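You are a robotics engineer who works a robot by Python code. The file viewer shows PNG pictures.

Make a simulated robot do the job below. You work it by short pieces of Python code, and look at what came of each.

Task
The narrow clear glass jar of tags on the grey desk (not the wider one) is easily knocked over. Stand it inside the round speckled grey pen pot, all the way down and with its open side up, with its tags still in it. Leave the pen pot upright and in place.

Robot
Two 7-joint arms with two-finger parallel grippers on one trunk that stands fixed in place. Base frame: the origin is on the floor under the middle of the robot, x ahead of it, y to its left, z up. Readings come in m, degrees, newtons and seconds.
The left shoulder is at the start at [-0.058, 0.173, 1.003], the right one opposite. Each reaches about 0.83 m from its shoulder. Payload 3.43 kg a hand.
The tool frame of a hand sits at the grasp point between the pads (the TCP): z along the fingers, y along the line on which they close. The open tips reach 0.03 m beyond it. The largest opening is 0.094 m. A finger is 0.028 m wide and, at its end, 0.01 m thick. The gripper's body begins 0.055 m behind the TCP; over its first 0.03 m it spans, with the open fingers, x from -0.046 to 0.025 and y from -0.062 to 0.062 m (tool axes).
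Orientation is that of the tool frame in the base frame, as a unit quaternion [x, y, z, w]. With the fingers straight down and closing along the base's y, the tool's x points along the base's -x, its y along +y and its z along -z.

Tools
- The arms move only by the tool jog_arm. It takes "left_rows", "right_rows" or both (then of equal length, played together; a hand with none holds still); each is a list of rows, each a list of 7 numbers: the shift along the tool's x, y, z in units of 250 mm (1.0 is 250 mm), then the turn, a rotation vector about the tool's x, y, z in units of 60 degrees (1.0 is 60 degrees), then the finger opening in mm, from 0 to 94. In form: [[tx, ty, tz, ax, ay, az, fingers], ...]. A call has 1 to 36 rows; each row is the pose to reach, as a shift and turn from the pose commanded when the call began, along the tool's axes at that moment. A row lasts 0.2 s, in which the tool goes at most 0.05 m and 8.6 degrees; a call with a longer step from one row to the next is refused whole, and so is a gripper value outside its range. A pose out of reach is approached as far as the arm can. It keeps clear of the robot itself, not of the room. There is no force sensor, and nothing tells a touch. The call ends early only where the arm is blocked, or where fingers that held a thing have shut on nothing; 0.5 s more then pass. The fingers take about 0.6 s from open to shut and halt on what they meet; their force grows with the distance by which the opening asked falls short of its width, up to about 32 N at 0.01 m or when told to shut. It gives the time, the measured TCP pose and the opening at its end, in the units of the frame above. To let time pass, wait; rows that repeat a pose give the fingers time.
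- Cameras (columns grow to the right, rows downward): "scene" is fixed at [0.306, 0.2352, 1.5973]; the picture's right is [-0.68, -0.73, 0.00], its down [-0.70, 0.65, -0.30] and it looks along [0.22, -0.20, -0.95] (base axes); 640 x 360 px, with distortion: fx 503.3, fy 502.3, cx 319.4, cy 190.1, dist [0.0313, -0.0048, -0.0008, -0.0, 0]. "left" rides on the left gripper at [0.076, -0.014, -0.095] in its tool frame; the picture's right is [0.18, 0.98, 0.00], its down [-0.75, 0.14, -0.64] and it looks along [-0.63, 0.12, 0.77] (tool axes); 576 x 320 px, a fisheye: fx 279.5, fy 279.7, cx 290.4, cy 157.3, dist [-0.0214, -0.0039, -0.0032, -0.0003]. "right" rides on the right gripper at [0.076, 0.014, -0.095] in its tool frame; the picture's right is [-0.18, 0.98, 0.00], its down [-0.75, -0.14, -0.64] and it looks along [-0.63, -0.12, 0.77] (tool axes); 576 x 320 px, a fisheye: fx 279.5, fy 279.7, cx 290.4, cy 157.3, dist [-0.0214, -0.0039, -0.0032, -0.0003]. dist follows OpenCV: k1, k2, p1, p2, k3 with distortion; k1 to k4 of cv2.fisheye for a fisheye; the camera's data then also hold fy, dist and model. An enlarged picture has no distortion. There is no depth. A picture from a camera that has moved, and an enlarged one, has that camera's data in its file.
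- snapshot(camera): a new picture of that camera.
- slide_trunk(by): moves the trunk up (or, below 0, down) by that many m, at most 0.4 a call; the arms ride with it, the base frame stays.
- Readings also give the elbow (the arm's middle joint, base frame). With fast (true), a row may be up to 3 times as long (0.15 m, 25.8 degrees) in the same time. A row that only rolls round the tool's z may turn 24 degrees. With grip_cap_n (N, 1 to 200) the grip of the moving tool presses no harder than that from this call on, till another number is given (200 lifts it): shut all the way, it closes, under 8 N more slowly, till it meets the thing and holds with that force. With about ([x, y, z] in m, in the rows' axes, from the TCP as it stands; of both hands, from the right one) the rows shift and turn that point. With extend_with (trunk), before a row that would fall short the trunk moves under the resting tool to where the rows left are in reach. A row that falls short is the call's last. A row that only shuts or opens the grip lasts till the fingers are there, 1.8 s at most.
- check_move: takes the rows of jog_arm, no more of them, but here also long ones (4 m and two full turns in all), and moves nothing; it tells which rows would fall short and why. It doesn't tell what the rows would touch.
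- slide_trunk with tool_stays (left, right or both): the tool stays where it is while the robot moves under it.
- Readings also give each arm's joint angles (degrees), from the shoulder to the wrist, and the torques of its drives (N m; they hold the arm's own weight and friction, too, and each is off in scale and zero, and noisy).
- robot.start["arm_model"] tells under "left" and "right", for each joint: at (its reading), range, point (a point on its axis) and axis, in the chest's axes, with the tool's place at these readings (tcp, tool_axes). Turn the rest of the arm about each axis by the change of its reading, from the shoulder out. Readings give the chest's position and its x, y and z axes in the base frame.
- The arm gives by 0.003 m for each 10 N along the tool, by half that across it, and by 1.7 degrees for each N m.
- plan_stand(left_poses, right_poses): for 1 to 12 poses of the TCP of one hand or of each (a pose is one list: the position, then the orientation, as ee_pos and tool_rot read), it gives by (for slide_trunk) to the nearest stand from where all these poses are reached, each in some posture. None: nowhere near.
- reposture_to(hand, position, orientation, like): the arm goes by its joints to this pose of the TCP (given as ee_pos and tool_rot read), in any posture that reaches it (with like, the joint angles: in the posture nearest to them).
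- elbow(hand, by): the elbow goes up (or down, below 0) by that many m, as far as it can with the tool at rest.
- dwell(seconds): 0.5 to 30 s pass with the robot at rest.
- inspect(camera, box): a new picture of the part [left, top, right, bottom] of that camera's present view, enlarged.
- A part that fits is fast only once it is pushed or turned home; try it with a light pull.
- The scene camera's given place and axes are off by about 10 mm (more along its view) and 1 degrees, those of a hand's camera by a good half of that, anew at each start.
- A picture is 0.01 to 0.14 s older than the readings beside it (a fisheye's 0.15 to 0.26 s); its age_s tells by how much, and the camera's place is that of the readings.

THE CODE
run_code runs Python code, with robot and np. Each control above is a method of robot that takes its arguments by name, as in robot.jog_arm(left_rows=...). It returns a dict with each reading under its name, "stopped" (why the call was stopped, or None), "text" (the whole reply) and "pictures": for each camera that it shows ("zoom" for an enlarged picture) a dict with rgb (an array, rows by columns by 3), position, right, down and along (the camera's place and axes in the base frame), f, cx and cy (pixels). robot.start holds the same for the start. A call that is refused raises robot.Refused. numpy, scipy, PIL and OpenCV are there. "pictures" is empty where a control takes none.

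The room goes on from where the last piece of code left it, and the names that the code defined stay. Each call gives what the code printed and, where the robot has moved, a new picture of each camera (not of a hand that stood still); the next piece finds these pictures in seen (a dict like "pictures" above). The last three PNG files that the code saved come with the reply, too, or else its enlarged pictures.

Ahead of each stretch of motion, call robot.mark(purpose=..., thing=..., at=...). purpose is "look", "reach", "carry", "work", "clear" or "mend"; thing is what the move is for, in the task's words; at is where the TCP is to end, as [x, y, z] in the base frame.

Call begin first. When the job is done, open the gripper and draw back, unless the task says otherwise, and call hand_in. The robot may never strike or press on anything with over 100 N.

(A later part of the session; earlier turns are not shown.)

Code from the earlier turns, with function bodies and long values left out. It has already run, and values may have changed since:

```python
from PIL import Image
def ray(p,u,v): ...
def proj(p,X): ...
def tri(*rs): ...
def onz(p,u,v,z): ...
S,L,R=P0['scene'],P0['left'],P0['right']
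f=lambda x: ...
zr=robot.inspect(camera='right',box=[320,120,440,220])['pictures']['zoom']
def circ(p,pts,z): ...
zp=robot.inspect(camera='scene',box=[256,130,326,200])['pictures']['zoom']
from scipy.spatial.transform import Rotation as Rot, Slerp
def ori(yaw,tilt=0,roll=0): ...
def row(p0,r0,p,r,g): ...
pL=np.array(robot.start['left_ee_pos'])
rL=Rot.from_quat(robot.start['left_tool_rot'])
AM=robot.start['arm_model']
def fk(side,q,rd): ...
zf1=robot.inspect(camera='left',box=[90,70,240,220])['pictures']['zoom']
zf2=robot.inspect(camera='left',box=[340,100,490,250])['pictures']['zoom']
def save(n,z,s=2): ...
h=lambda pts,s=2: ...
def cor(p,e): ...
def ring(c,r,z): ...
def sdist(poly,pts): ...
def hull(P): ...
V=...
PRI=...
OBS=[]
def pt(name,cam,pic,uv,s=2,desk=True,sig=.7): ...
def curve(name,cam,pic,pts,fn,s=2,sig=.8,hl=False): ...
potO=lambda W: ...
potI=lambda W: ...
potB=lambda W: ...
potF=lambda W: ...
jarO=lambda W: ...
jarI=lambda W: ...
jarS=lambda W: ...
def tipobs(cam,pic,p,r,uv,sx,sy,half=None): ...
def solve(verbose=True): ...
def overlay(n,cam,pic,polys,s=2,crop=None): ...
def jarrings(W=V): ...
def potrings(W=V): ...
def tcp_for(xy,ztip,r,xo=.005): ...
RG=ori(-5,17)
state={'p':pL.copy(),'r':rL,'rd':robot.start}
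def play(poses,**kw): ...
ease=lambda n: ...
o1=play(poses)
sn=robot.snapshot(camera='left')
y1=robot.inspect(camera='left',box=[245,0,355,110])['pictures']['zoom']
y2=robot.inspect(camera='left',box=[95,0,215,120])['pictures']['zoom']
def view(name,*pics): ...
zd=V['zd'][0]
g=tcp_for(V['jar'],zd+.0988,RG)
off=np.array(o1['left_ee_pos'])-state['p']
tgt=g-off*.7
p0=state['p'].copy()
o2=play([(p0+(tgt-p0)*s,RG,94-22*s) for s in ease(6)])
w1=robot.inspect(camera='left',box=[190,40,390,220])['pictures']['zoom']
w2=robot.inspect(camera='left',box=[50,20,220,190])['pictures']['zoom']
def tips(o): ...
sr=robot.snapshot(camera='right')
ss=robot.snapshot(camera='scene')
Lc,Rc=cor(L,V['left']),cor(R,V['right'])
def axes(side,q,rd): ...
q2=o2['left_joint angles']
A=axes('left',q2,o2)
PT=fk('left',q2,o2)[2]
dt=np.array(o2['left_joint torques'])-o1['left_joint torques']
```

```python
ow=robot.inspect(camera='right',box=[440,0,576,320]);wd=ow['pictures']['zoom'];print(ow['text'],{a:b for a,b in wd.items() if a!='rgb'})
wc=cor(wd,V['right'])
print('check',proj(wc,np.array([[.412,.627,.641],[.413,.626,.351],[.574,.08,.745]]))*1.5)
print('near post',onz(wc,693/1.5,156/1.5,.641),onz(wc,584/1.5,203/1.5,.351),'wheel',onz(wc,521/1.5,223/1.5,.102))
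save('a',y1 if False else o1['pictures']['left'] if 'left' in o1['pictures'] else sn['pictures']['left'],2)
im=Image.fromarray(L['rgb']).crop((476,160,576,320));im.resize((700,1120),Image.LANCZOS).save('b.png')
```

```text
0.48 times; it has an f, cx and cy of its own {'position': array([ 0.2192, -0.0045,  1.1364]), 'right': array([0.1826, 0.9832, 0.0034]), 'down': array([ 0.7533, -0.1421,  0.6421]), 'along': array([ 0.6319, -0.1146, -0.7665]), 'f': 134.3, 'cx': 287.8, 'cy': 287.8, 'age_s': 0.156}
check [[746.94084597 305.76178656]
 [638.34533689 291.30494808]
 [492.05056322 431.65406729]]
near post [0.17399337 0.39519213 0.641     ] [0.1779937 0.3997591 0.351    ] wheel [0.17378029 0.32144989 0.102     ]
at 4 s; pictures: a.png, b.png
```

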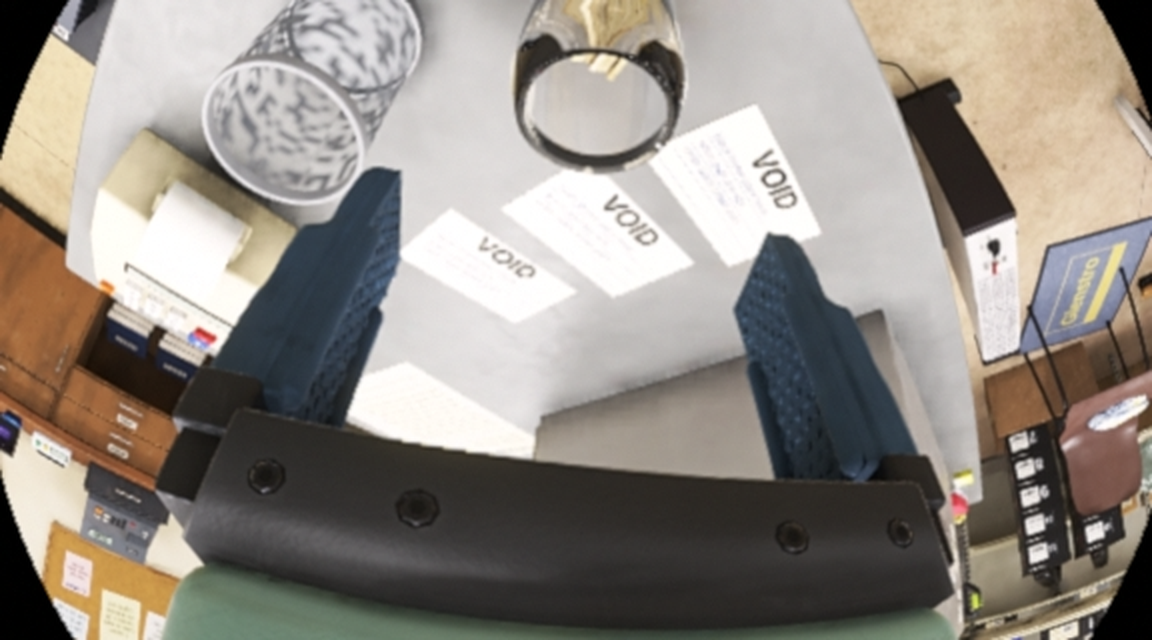

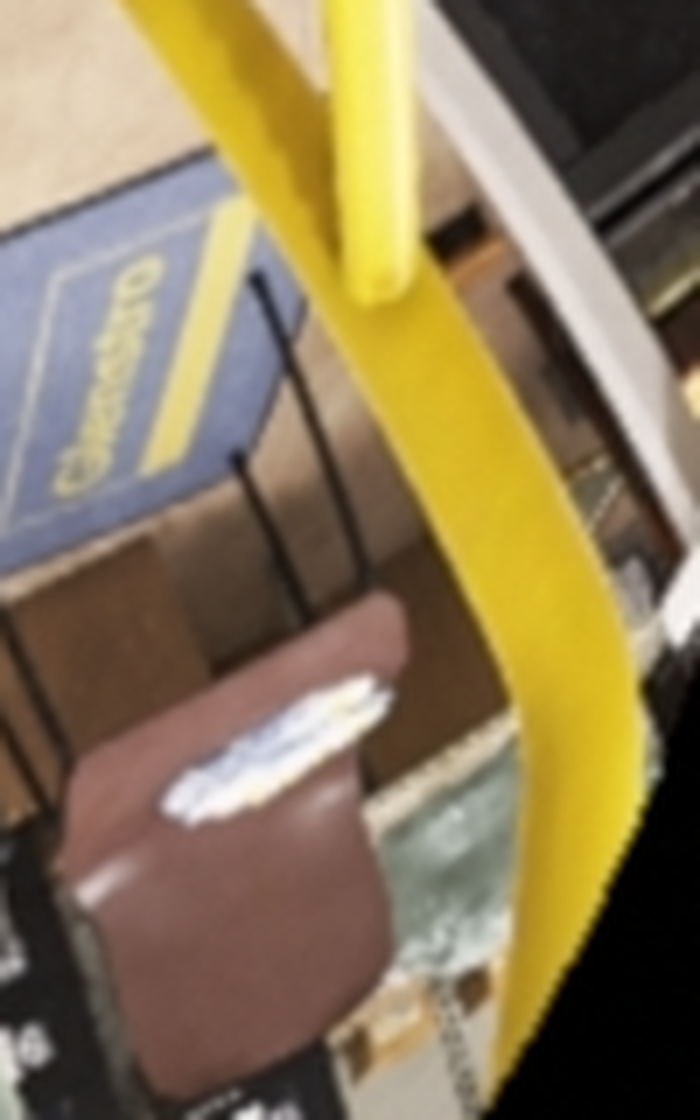

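```python
robot.mark(purpose='mend',thing='left forearm off the hand truck handle, hand staying at the jar of tags',at=[float(x) for x in g])
o3=robot.elbow(hand='left',by=0.011);print(o3['text']);print('goal',g.round(4),'cmd',state['p'].round(4))
```

```text
clock: 5.4
left_ee_pos: [0.5329, 0.2144, 0.868]
left_tool_rot: [0.043, 0.988, -0.007, 0.146]
left_grip_width: 0.071
left_joint angles: [-7.7, 39.5, -12.2, 74.2, -13.4, 41.9, -1.5]
left_joint torques: [-6.34, -15.99, 1.22, -5.37, -0.02, -0.28, 0.03]
left_elbow: [0.2024, 0.2316, 1.1889]
right_ee_pos: [0.2984, -0.014, 1.0422]
right_tool_rot: [0.0, 1.0, 0.0, 0.0]
right_grip_width: 0.0942
right_joint angles: [-35.3, 14.5, 3.6, 98.5, -22.5, 74.5, 44.8]
right_joint torques: [-4.89, -9.0, 2.02, -5.0, 0.09, -0.04, 0.0]
right_elbow: [0.0792, -0.2127, 1.2976]
trunk travel left (down, up): [-0.28, 0.055]
chest position: [-0.0864, 0.0009, 1.0063]
chest axes: [[0.9897, -0.0001, -0.1432], [0.0, 1.0, -0.0005], [0.1432, 0.0005, 0.9897]]
goal [0.534  0.2135 0.8675] cmd [0.5335 0.2142 0.8667]
at 5 s; pictures: scene, right, left
```

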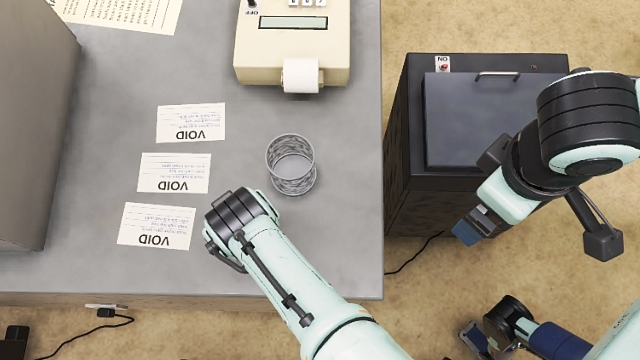

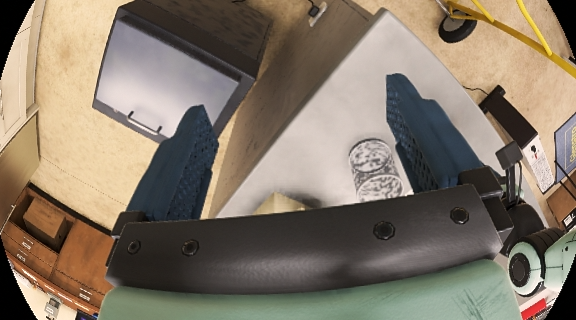

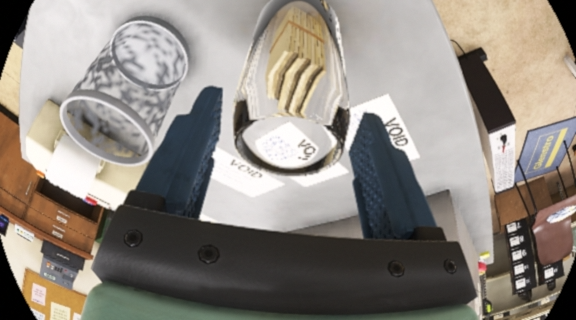

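```python
state['rd']=o3
x1=robot.inspect(camera='left',box=[190,40,390,220])['pictures']['zoom']
x2=robot.inspect(camera='left',box=[50,10,210,170])['pictures']['zoom']
x3=robot.inspect(camera='left',box=[320,80,440,200])['pictures']['zoom']
overlay('a','left',x1,jarrings()+[tips(o3)]);overlay('b','left',x2,potrings());save('c',x3)
p3=np.array(o3['left_ee_pos']);r3=Rot.from_quat(o3['left_tool_rot'])
print(r3.inv().apply(x1['position']-p3), rL.inv().apply(L['position']-pL),Rot.from_quat(o1['left_tool_rot']).inv().apply(y1['position']-o1['left_ee_pos']))
```

```text
[ 0.07614117 -0.01297496 -0.09497053] [ 0.0764 -0.0141 -0.0961] [ 0.07695019 -0.01329339 -0.09429324]
at 5 s; pictures: a.png, b.png, c.png
```

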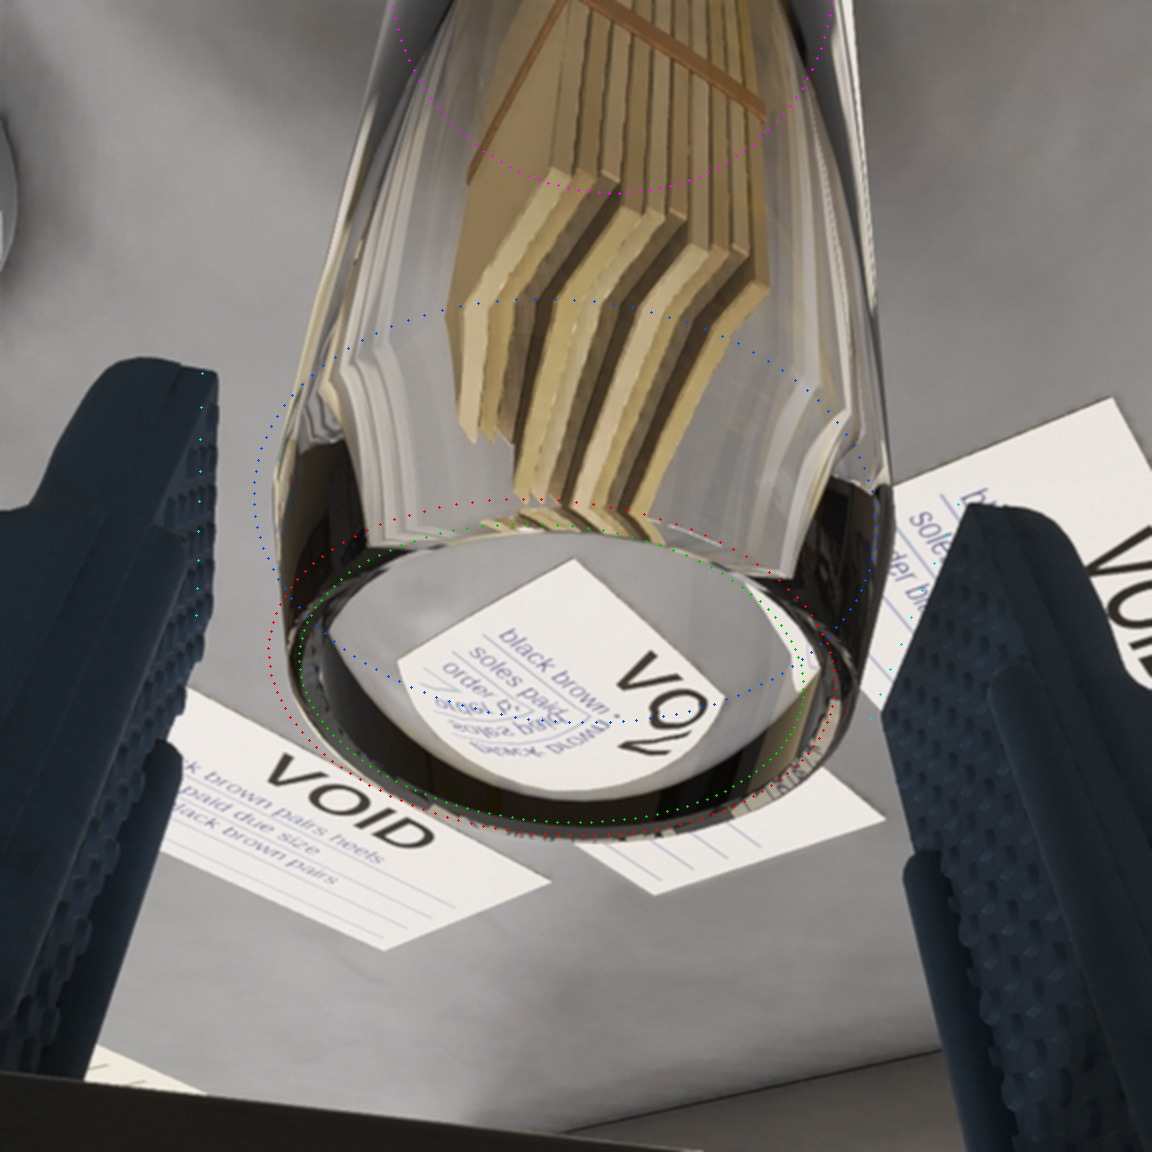

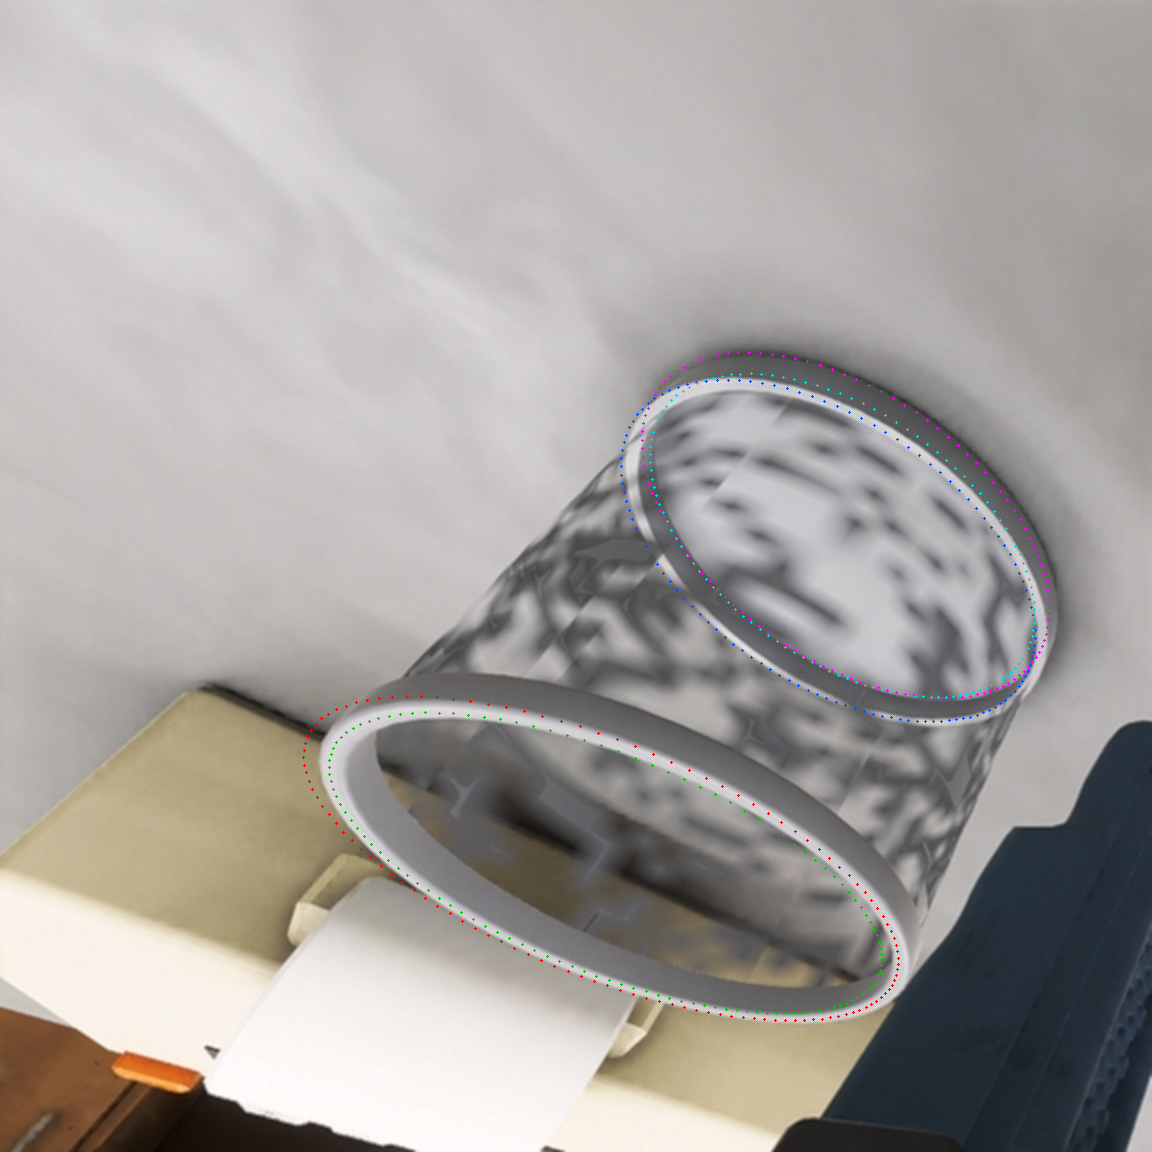

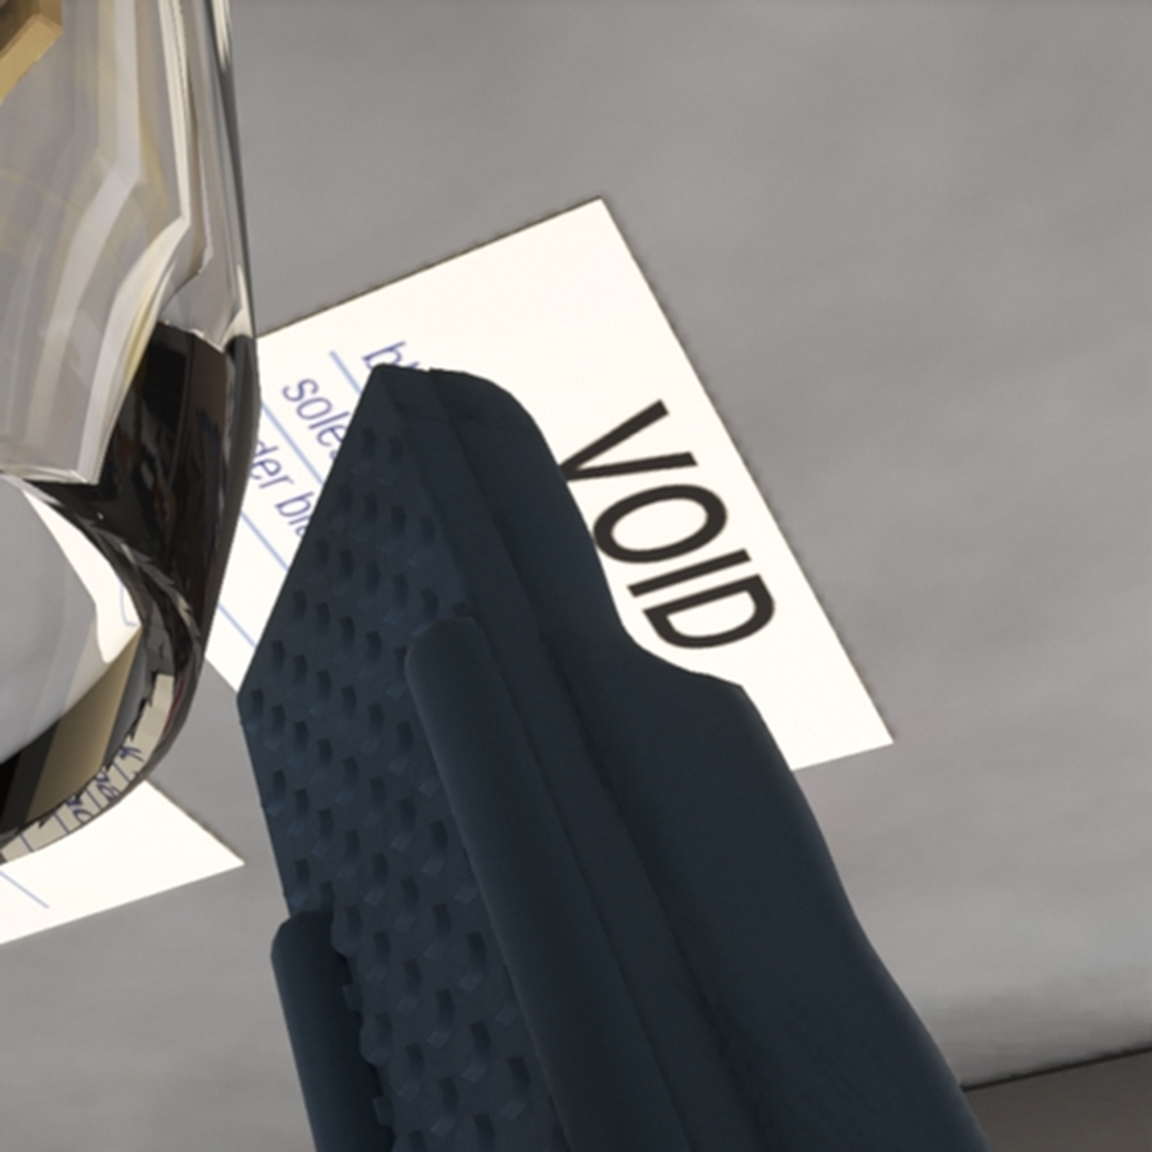

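```python
def camR(p):
    A=np.stack([p['right'],p['down'],p['along']],1);U,_,Vt=np.linalg.svd(A);return Rot.from_matrix(U@Vt)
ms=[(Rot.from_quat(o['left_tool_rot']),np.array(o['left_ee_pos']),p) for o,p in [(robot.start,L),(o1,y1),(o2,w1),(o3,x1)]]
MR=Rot.concatenate([r.inv()*camR(c) for r,p,c in ms]).mean();MP=np.mean([r.inv().apply(c['position']-p) for r,p,c in ms],0);print(MP,MR.as_matrix().T.round(3))
MP=np.array([.0762,-.0139,-.095])
def toolpose(pic):
    r=camR(pic)*MR.inv();return pic['position']-r.apply(MP),r
OBS[:]=[o for o in OBS if not(o[0]=='tip' and o[1]=='left')]
for pic,uv,sx,sy,hf in [(zf1,(909,250),1,-1,.047),(zf1,(918,512),-1,-1,.047),(zf2,(260,207),1,1,.047),(zf2,(154,428),-1,1,.047),
                     (x1,(218,372),1,-1,.0355),(x1,(214,615),-1,-1,.0355),(x3,(375,364),1,1,.0355),(x3,(236,696),-1,1,.0355)]:
    pc={k:v for k,v in pic.items() if k!='view'};tipobs('left',pc,*toolpose(pc),uv,sx,sy,hf)
view('cv2',w1,w2);view('cv3',x1,x2,x3)
for k in ['cv0','cv1','cv2','cv3','cvr']:PRI[k]=(np.zeros(6),np.array([.0008]*3+[.002]*3))
pt('c1a','left',x3,(601,197));pt('c1b','left',x3,(894,742));pt('c2b','left',x3,(246,864))
pt('c2a','left',x1,(576,559));pt('c2c','left',x1,(655,895))
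for n,uv in dict(c1a=(1135,363),c2a=(598,528),c2c=(671,867)).items():pt(n,'left',w1,uv)
curve('jarO','left',x1,[(590,842),(822,770),(380,787)],jarO,sig=1.5)
curve('jarI','left',x1,[(570,532),(720,562),(420,549)],jarI,sig=1.5)
curve('jarS','left',x1,[(272,485),(894,515),(373,0),(853,0),(320,270),(876,300),(286,650),(860,685)],jarS,hl=True,sig=1.5)
curve('jarO','left',w1,[(630,796),(842,739)],jarO,sig=1.5)
curve('jarI','left',w1,[(610,480),(760,507)],jarI,sig=1.5)
curve('jarS','left',w1,[(320,440),(936,465),(413,0),(889,0)],jarS,hl=True,sig=1.5)
curve('potO','left',x2,[(319,760),(795,1022),(640,996),(420,889)],potO,sig=1.2)
curve('potI','left',x2,[(450,717),(650,757),(800,848)],potI,sig=1.2)
curve('potB','left',x2,[(745,385),(935,721),(1045,625),(631,465)],potB,sig=1.2)
curve('potF','left',x2,[(760,352)],potF,sig=1.5)
solve()
def truepose(pic):
    pc=cor(pic,V[pic['view']]);return toolpose(pc)
pt3,rt3=truepose(x1);zd=V['zd'][0]
print('tcp',pt3.round(4),(RG.inv()*rt3).as_rotvec(degrees=True).round(2))
print('shoulder centre in tool',(rt3.inv().apply(np.r_[V['jar'][:2],zd+V['jar'][6]]-pt3)*1000).round(1))
for sx in(1,.37,0,-1):print(sx,((pt3+rt3.apply(V['tip']*[sx,0,1])-np.r_[V['jar'][:2],zd])*1000).round(1))
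# pot floor: inner foot of the bottom band
for pic,cam,pts in [(x2,'left',[(930,699),(800,664)]),(y2,'left',[(920,606)]),(zp,'scene',[(670,254),(520,310),(800,296)]),(zr,'right',[(400,574)])]:
    c=cor(pic,V[cam]+(V[pic['view']] if 'view' in pic else 0))
    print(cam,[[round(float(np.linalg.norm(onz(c,u,v,zd+dz)[:2]-V['pot'][:2]))*1000,1) for dz in(.002,.003,.004,.005)] for u,v in h(pts)])
```

```text
[ 0.07642527 -0.01302807 -0.09538181] [[ 0.184  0.983 -0.   ]
 [-0.753  0.141 -0.642]
 [-0.631  0.118  0.766]]
scene [-10.9  -3.3  -8.4  -0.  -11.6  16. ] +- [1.9 1.9 2.4 2.3 2.2 2.6]
left [ 0.1 -1.3  0.2  2.9 -3.  -3.6] +- [0.4 0.9 1.6 1.8 2.3 1.6]
right [-3.6  4.   0.8 -1.8 -5.4 -4.1] +- [0.6 1.  1.5 3.1 3.3 2.4]
zd [741.3] +- [1.9]
pot [572.9  80.9  40.8  38.2  98.1   9.7  40.1] +- [1.5 0.7 0.2 0.2 0.5 0.4 0.2]
jar [536.6 213.2  29.9  25.4  22.6 120.5 102.    4.3] +- [1.3 0.5 0.1 0.2 0.1 0.6 1.  0.7]
tip [13.6 47.8 29. ] +- [0.2 0.4 1.3]
potB scene [ 0.3 -0.3  2.6]
potO right [ 2.2  0.3  0.4 -0.5]
jarS scene [0.2 1.8 0.4 3.7 2.4 0.8]
jarO left [ 0.  -2.1]
jarS left [ 2.3 -1.1 -1.9 -0.2 -1.1 -0.5]
jarS left [ 0.1  0.4 -5.  -0.6 -0.9  0.3  0.3 -0.2]
potI left [-0.4  1.9 -2.1]
tcp [0.5331 0.2141 0.8682] [0.09 0.17 0.03]
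shoulder centre in tool [ 3.7 -0.5 24.8]
1 [-8.1  1.2 95.1]
0.37 [ 0.   0.5 97.6]
0 [ 4.8  0.1 99.1]
-1 [ 17.8  -1.1 103. ]
left [[39.4, 38.5, 37.6, 36.7], [43.2, 42.0, 40.7, 39.5]]
left [[38.6, 38.0, 37.4, 36.8]]
scene [[39.6, 39.2, 38.8, 38.4], [39.7, 39.3, 39.0, 38.6], [39.1, 38.8, 38.5, 38.2]]
right [[39.8, 38.9, 37.9, 37.0]]
at 5 s; pictures: none, as the robot has not moved
```

```python
robot.mark(purpose='reach',thing='narrow clear glass jar of tags',at=[float(x) for x in pt3])
o4=play([(state['p'].copy(),RG,0)],grip_cap_n=16)
u1=robot.inspect(camera='left',box=[190,20,390,220])['pictures']['zoom'];u1['view']='cv3'
for k in('position','right','down','along'):u1[k]=x1[k]
overlay('a','left',u1,jarrings())
```

```text
clock: 6.5
left_ee_pos: [0.5345, 0.2137, 0.8677]
left_tool_rot: [0.043, 0.988, -0.007, 0.146]
left_grip_width: 0.0597
left_joint angles: [-7.6, 39.5, -12.1, 74.1, -13.4, 41.9, -1.6]
left_joint torques: [-6.04, -16.42, 1.48, -5.85, 0.0, -0.23, 0.01]
left_elbow: [0.2024, 0.2316, 1.1889]
right_ee_pos: [0.2977, -0.0141, 1.0434]
right_tool_rot: [0.0, 1.0, 0.0, 0.0]
right_grip_width: 0.0942
right_joint angles: [-35.3, 14.5, 3.6, 98.5, -22.5, 74.5, 44.8]
right_joint torques: [-4.8, -9.05, 1.82, -5.11, 0.12, -0.02, -0.01]
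right_elbow: [0.0792, -0.2127, 1.2976]
left joints allow a turn about the tool's z of: [190.0, -210.0]
trunk travel left (down, up): [-0.28, 0.055]
chest position: [-0.0866, 0.0004, 1.0063]
chest axes: [[0.9897, 0.0, -0.143], [0.0, 1.0, 0.0], [0.143, 0.0, 0.9897]]
cmd [0.5335 0.2142 0.8667] rot err [ 0.07  0.18 -0.03]
at 7 s; pictures: scene, left, a.png
```

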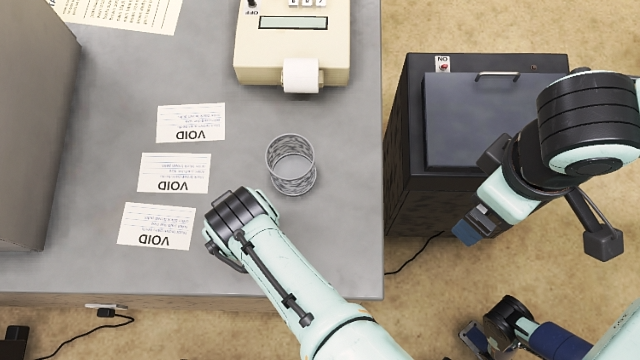

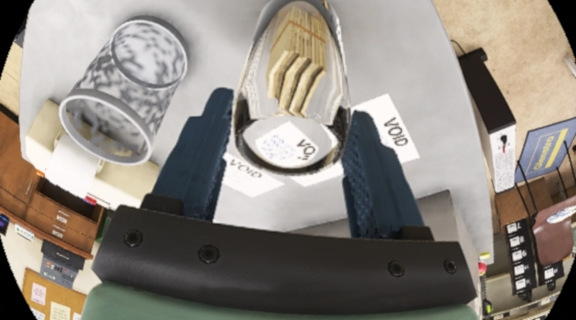

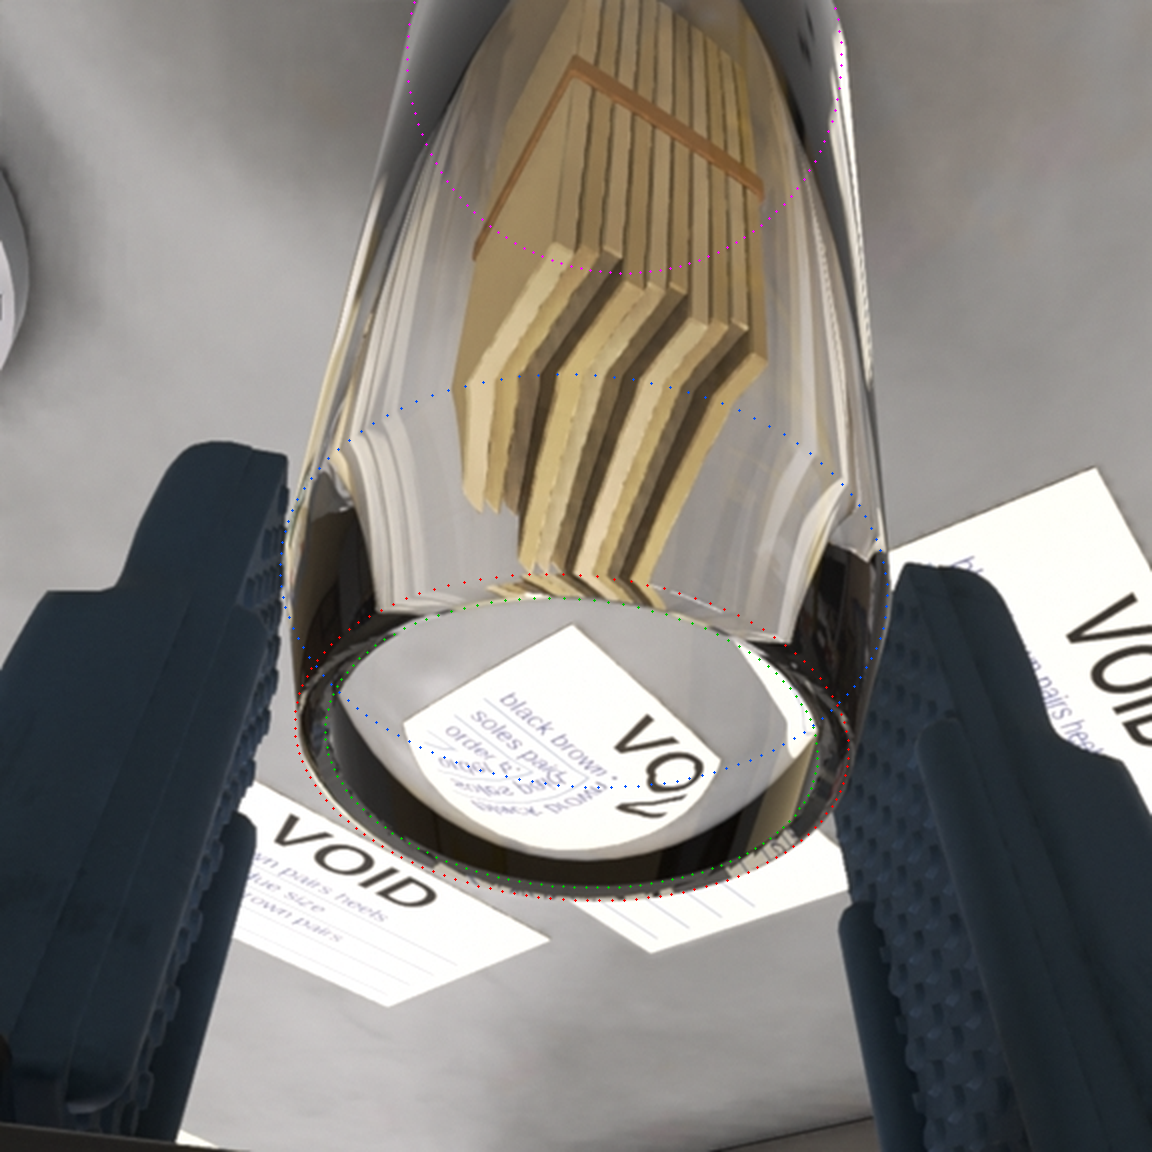

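```python
pg=state['p'].copy();dxy=np.r_[V['pot'][:2]-V['jar'][:2],0]
c1=np.array([0,0,.10]);c2=.08*dxy+[0,0,.135];e=dxy+[0,0,.114]
bz=lambda s:3*(1-s)**2*s*c1+3*(1-s)*s*s*c2+s**3*e
ss_=np.linspace(0,1,400);B=np.array([bz(s) for s in ss_]);al=np.r_[0,np.cumsum(np.linalg.norm(np.diff(B,axis=0),axis=1))]
gap=np.hypot(np.maximum(np.linalg.norm((B-dxy)[:,:2],axis=1)-.071,0),np.maximum(B[:,2]-.098,0));print('least gap to pot',gap.min().round(4),gap[:330].min().round(4))
poses=[(pg+bz(np.interp(t*al[-1],al,ss_)),RG,0) for t in ease(14)]
ck=robot.check_move(left_rows=[[float(x) for x in row(state['p'],state['r'],*p)] for p in poses])['text'];print(ck)
if 'every row' in ck and gap.min()>.012:
    robot.mark(purpose='carry',thing='narrow clear glass jar of tags, into the pen pot',at=[float(x) for x in pt3+dxy+[0,0,.004]])
    o5=play(poses)
    u2=robot.inspect(camera='left',box=[190,20,390,220])['pictures']['zoom']
    u2h=dict(u1);u2h['rgb']=u2['rgb'];overlay('a','left',u2h,jarrings())
    u3=robot.inspect(camera='left',box=[230,0,370,140])['pictures']['zoom'];overlay('b','left',u3,potrings())
    u4=robot.inspect(camera='right',box=[320,120,440,220])['pictures']['zoom'];save('c',u4,1.3)
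```

```text
least gap to pot 0.016 0.0214
every row is in reach
clock: 9.8
left_ee_pos: [0.5711, 0.082, 0.9828]
left_tool_rot: [0.043, 0.988, -0.007, 0.146]
left_grip_width: 0.0597
left_joint angles: [-21.8, 48.9, -11.7, 43.9, -15.2, 68.0, 9.3]
left_joint torques: [-7.4, -18.11, 1.01, -6.92, -0.11, -0.27, 0.06]
left_elbow: [0.2178, 0.1524, 1.1724]
right_ee_pos: [0.2978, -0.0141, 1.0432]
right_tool_rot: [0.0, 1.0, 0.0, 0.0]
right_grip_width: 0.0942
right_joint angles: [-35.3, 14.5, 3.6, 98.5, -22.5, 74.5, 44.9]
right_joint torques: [-4.79, -9.18, 1.86, -4.85, 0.11, -0.02, -0.03]
right_elbow: [0.0792, -0.2127, 1.2976]
left joints allow a turn about the tool's z of: [190.0, -180.0]
trunk travel left (down, up): [-0.28, 0.055]
chest position: [-0.0864, 0.0004, 1.0064]
chest axes: [[0.9897, 0.0, -0.1432], [0.0, 1.0, 0.0], [0.1432, 0.0, 0.9897]]
cmd [0.5698 0.0818 0.9807] rot err [ 0.07  0.18 -0.03]
at 10 s; pictures: scene, left, a.png, b.png, c.png
```

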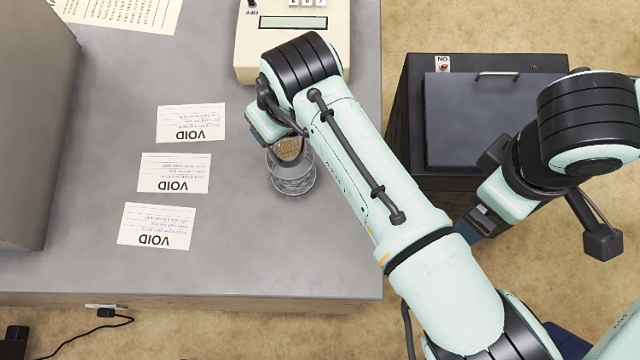

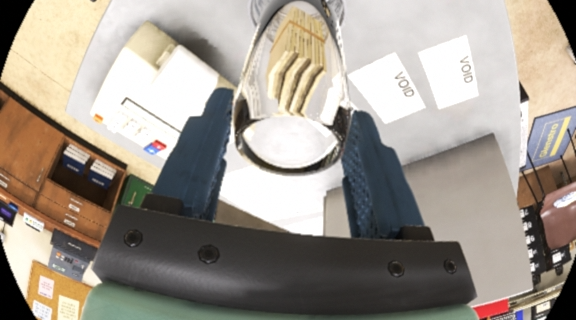

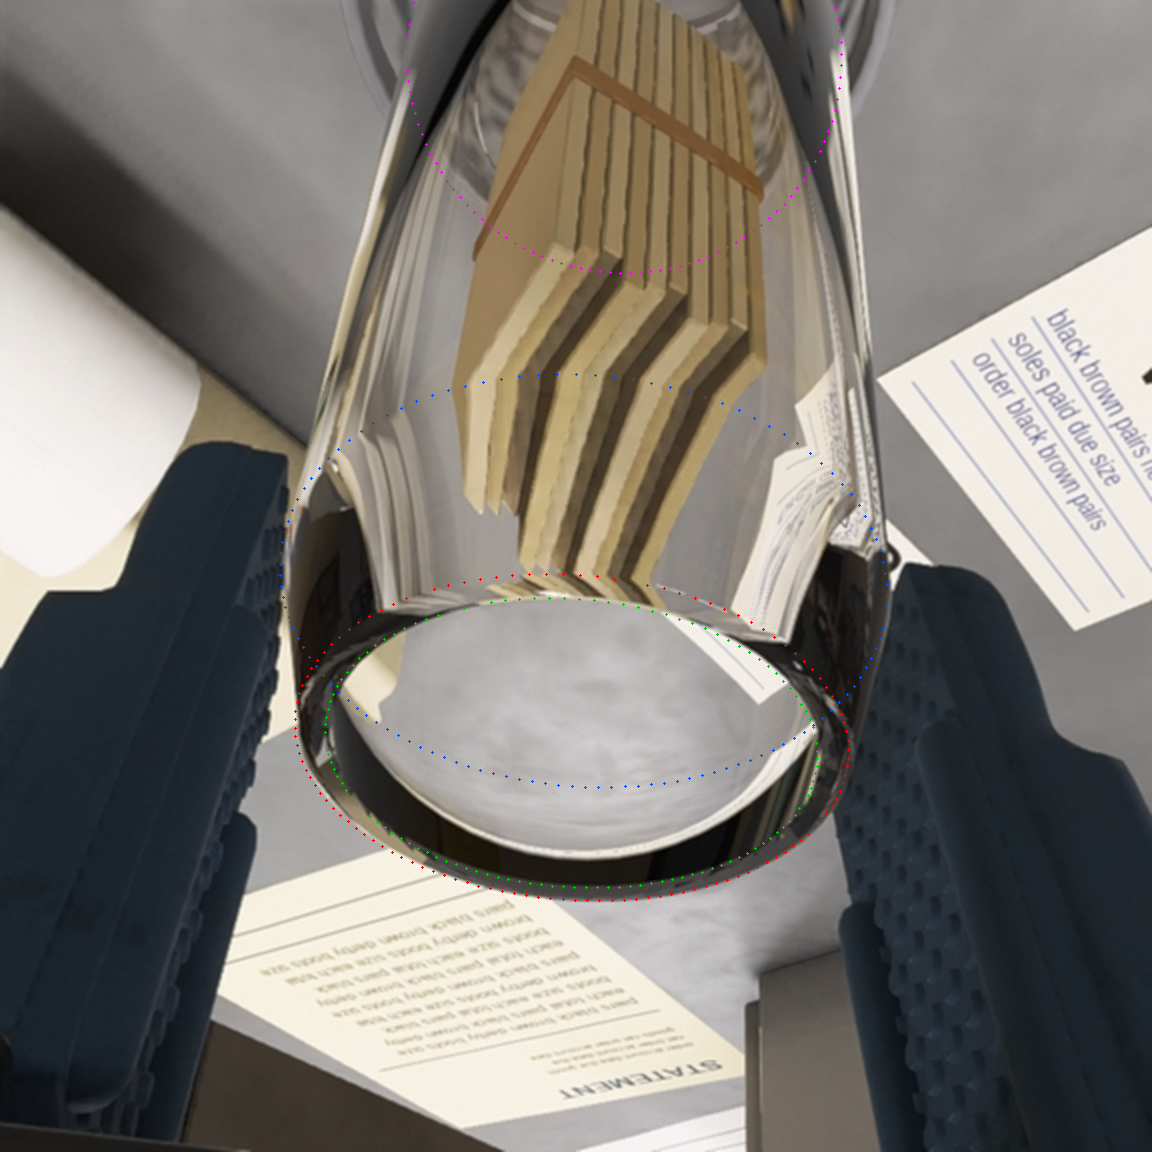

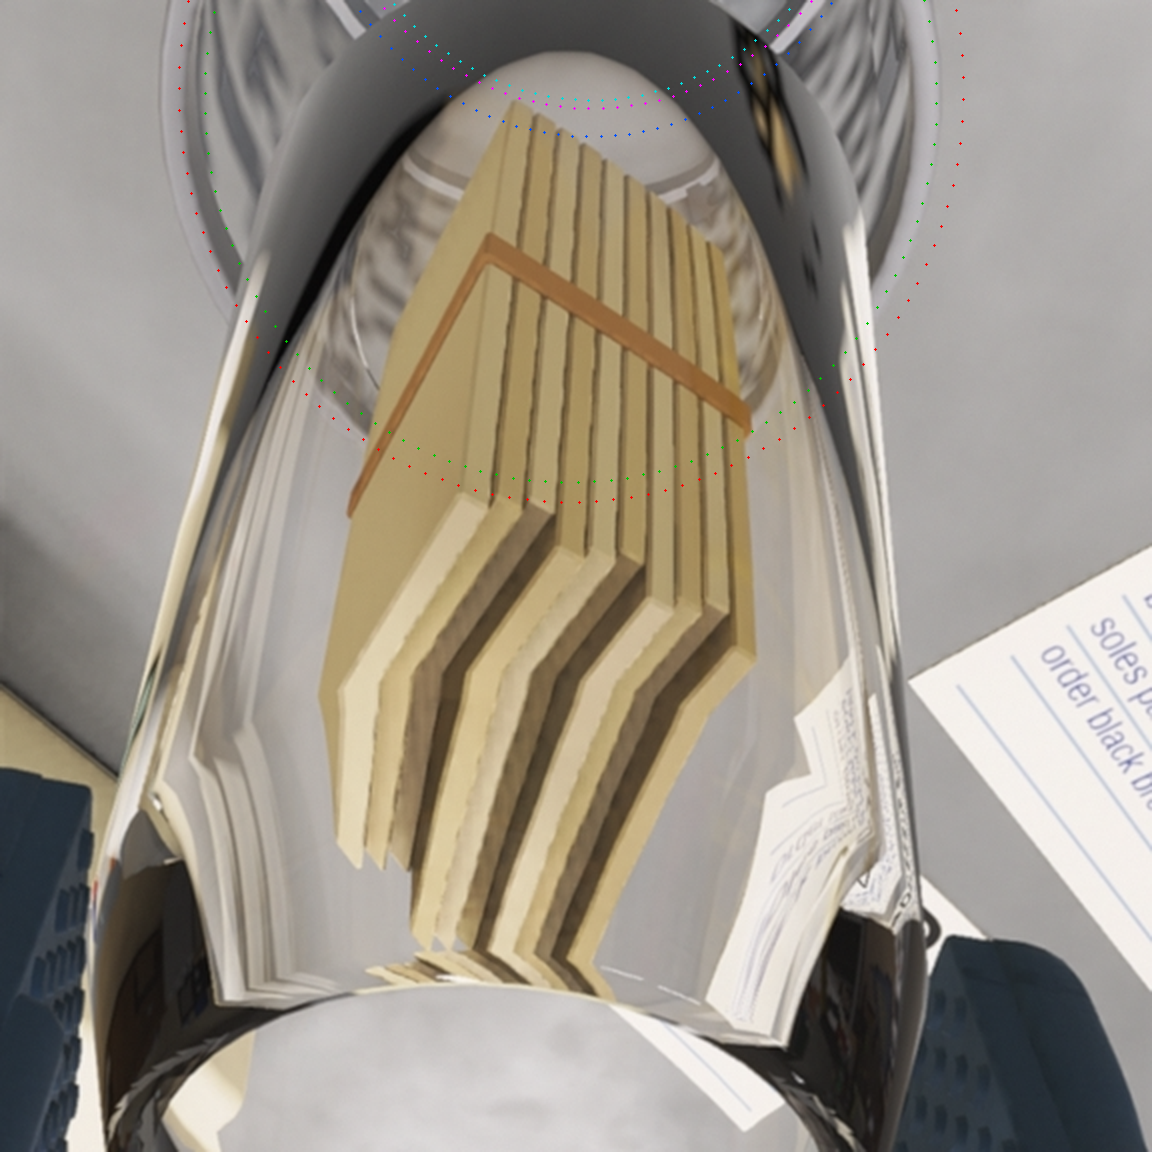

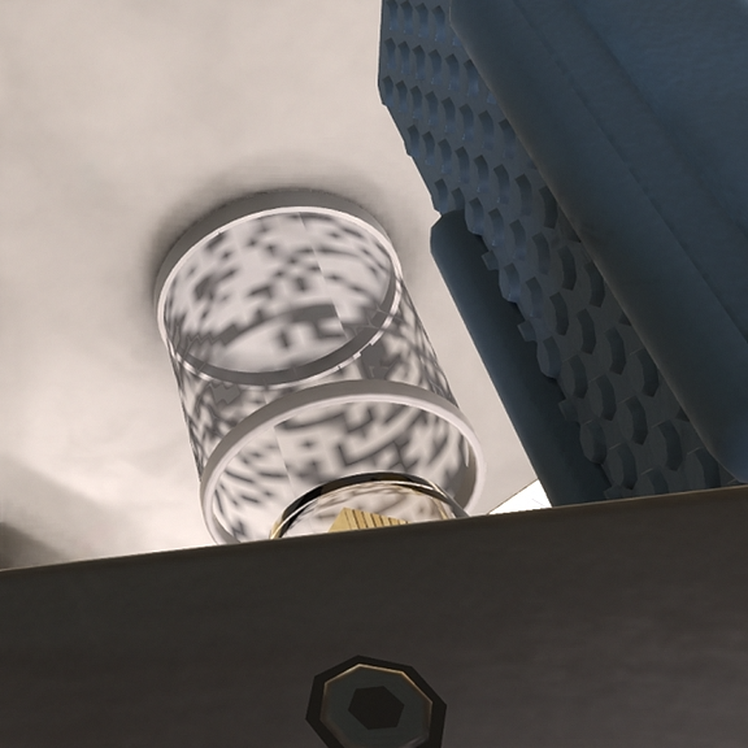

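```python
u5=robot.inspect(camera='left',box=[340,20,490,140])['pictures']['zoom'];save('a',u5)
view('cv5',u2,u3,u5)
curve('potO','left',u3,[(160,100),(942,90),(226,338),(876,318)],potO,sig=1.5)
pt('c2d','left',u3,(907,681));pt('c2c','left',u2,(1076,631))
solve(False)
def jar_now(pic):
    p,r=truepose(pic);p3_,r3_=truepose(x1)
    T=lambda X:p+r.apply(r3_.inv().apply(X-p3_));return T,p,r
T5,p5,r5=jar_now(u3);zd=V['zd'][0]
print('tcp',p5.round(4),'base rel pot',((T5(np.r_[V['jar'][:2],zd])-np.r_[V['pot'][:2],zd])*1000).round(1),'top',((T5(np.r_[V['jar'][:2],zd+.1])-np.r_[V['pot'][:2],zd])*1000).round(1))
u6=robot.inspect(camera='scene',box=[256,125,326,200])['pictures']['zoom']
overlay('b','scene',u6,[T5(jarrings()[3]),potI(V)]);overlay('a','left',u5,[np.array([np.r_[V[k],zd] for k in V if k[:2] in('c1','c2')])])
```

```text
scene [-10.8  -4.  -10.5   0.1 -11.4  15.9] +- [1.9 1.9 2.2 2.2 2.2 2.4]
left [ 0.  -1.5  0.5  2.7 -2.7 -3.1] +- [0.3 0.9 1.6 1.7 2.1 1.5]
right [-3.3  3.9  1.  -2.  -7.3 -3.7] +- [0.6 1.  1.4 3.1 3.3 2.4]
zd [740.1] +- [1.9]
pot [574.   79.8  41.   38.3  98.4   9.7  40.3] +- [1.4 0.5 0.2 0.2 0.5 0.4 0.2]
jar [537.5 212.7  30.   25.5  22.7 120.9 102.4   4.3] +- [1.3 0.4 0.1 0.2 0.1 0.6 1.  0.7]
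tip [13.6 47.8 29.2] +- [0.2 0.4 1.3]
tcp [0.5704 0.0826 0.9818] base rel pot [  0.5   1.9 113.8] top [  0.5   2.  213.8]
at 10 s; pictures: b.png, a.png
```

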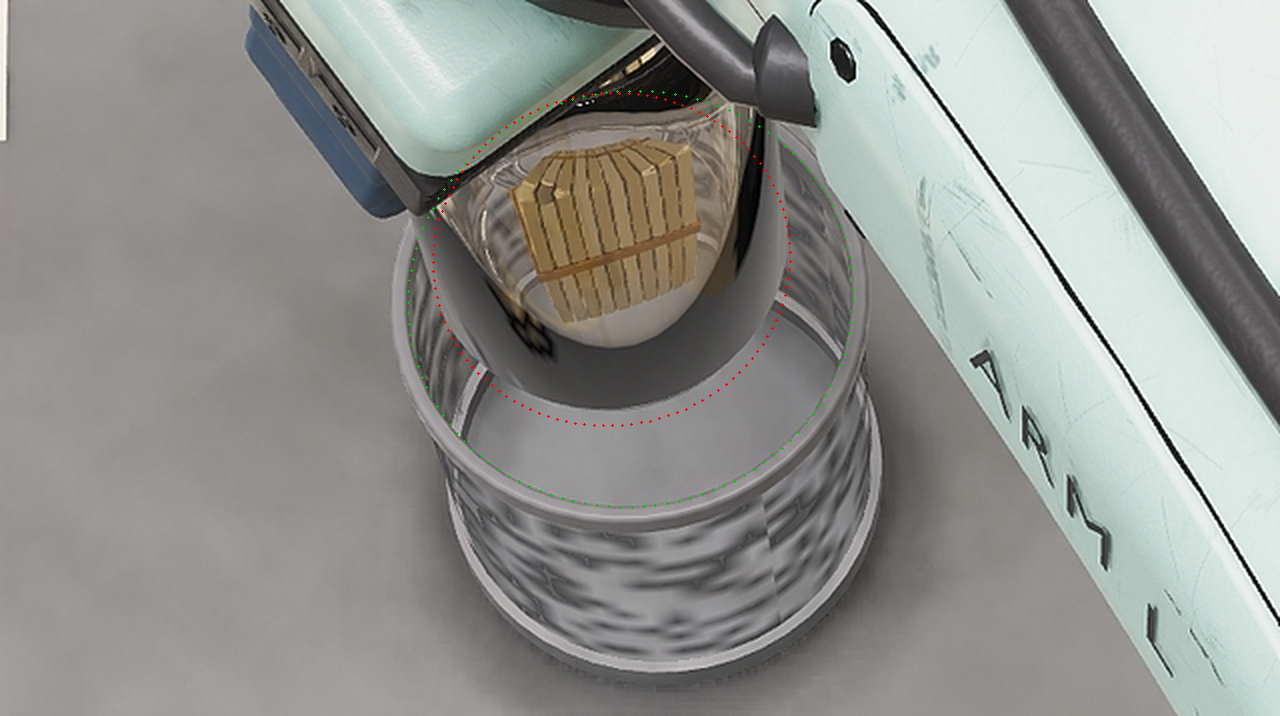

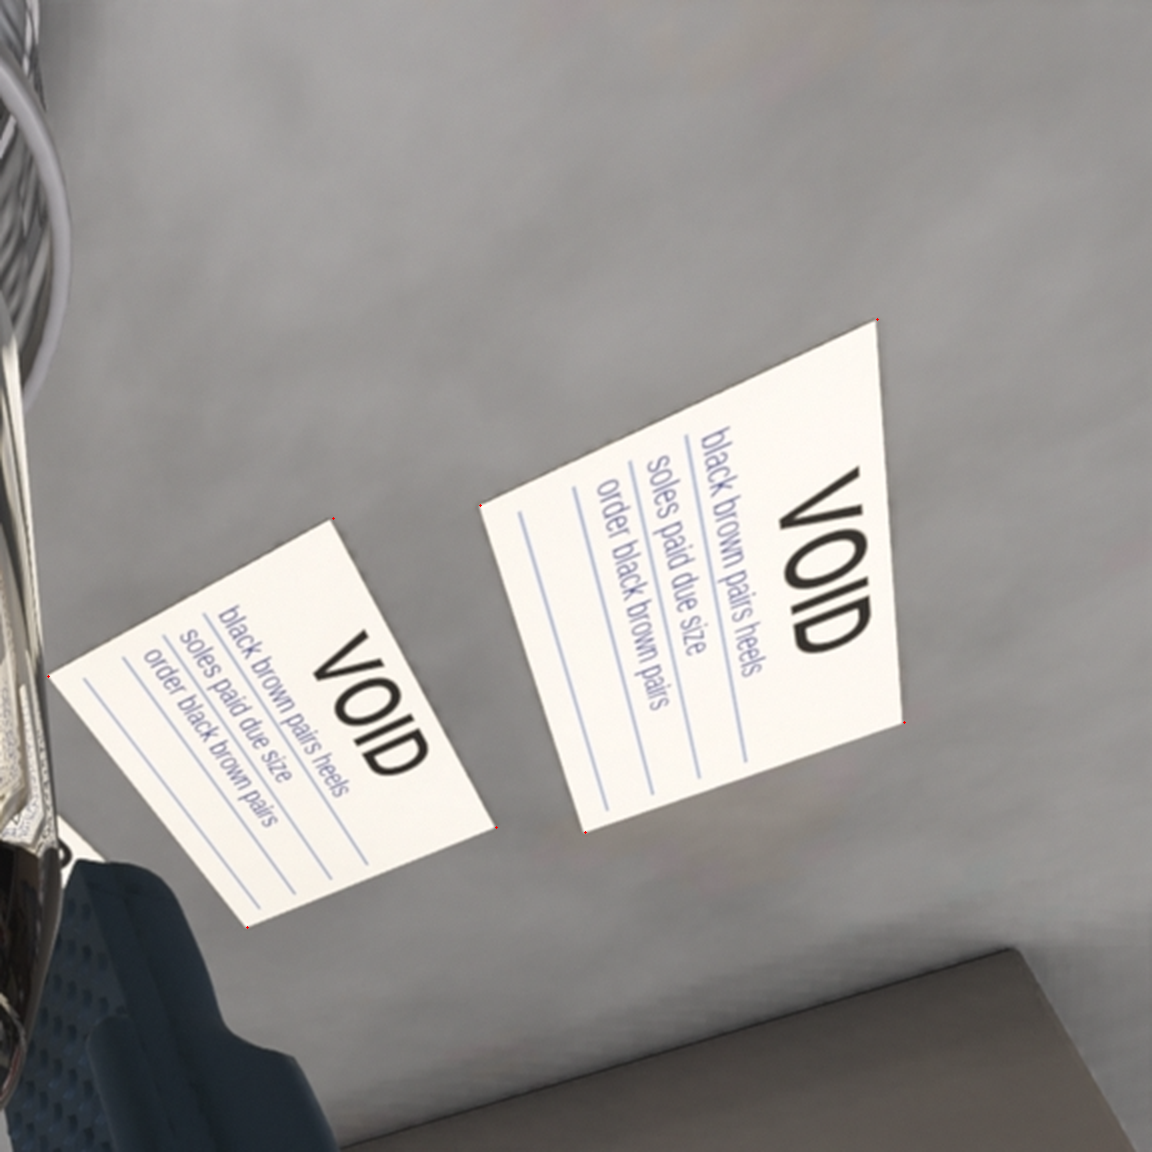

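```python
p0=state['p'].copy();n=14
t=np.arange(1,n+1)/n;sz=6*t**2-8*t**3+3*t**4
poses=[(p0+np.array([-.0006,-.0016,0])*min(1,s*5)+[0,0,-.1098*s],RG,0) for s in sz]
o6=play(poses)
v1=robot.inspect(camera='left',box=[190,20,390,220])['pictures']['zoom']
vh=dict(u1);vh['rgb']=v1['rgb'];overlay('a','left',vh,jarrings())
v2=robot.inspect(camera='right',box=[320,120,440,220])['pictures']['zoom'];save('b',v2)
v3=robot.inspect(camera='left',box=[340,60,520,200])['pictures']['zoom'];save('c',v3)
```

```text
clock: 12.7
left_ee_pos: [0.5699, 0.0804, 0.8715]
left_tool_rot: [0.043, 0.988, -0.007, 0.146]
left_grip_width: 0.0597
left_joint angles: [-19.1, 52.5, -12.4, 57.0, -15.9, 50.8, 11.6]
left_joint torques: [-7.34, -18.58, 0.95, -5.91, -0.15, -0.42, 0.08]
left_elbow: [0.2308, 0.1528, 1.1514]
right_ee_pos: [0.2977, -0.014, 1.0432]
right_tool_rot: [0.0, 1.0, 0.0, 0.0]
right_grip_width: 0.0942
right_joint angles: [-35.3, 14.5, 3.6, 98.5, -22.5, 74.5, 44.9]
right_joint torques: [-4.93, -8.88, 1.77, -4.92, 0.09, -0.04, -0.04]
right_elbow: [0.0792, -0.2127, 1.2976]
left joints allow a turn about the tool's z of: [200.0, -180.0]
trunk travel left (down, up): [-0.28, 0.055]
chest position: [-0.0865, 0.0004, 1.0064]
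chest axes: [[0.9897, 0.0, -0.143], [0.0, 1.0, 0.0], [0.143, 0.0, 0.9897]]
cmd [0.5692 0.0802 0.8709] rot err [ 0.07  0.18 -0.03]
at 13 s; pictures: scene, left, a.png, b.png, c.png
```

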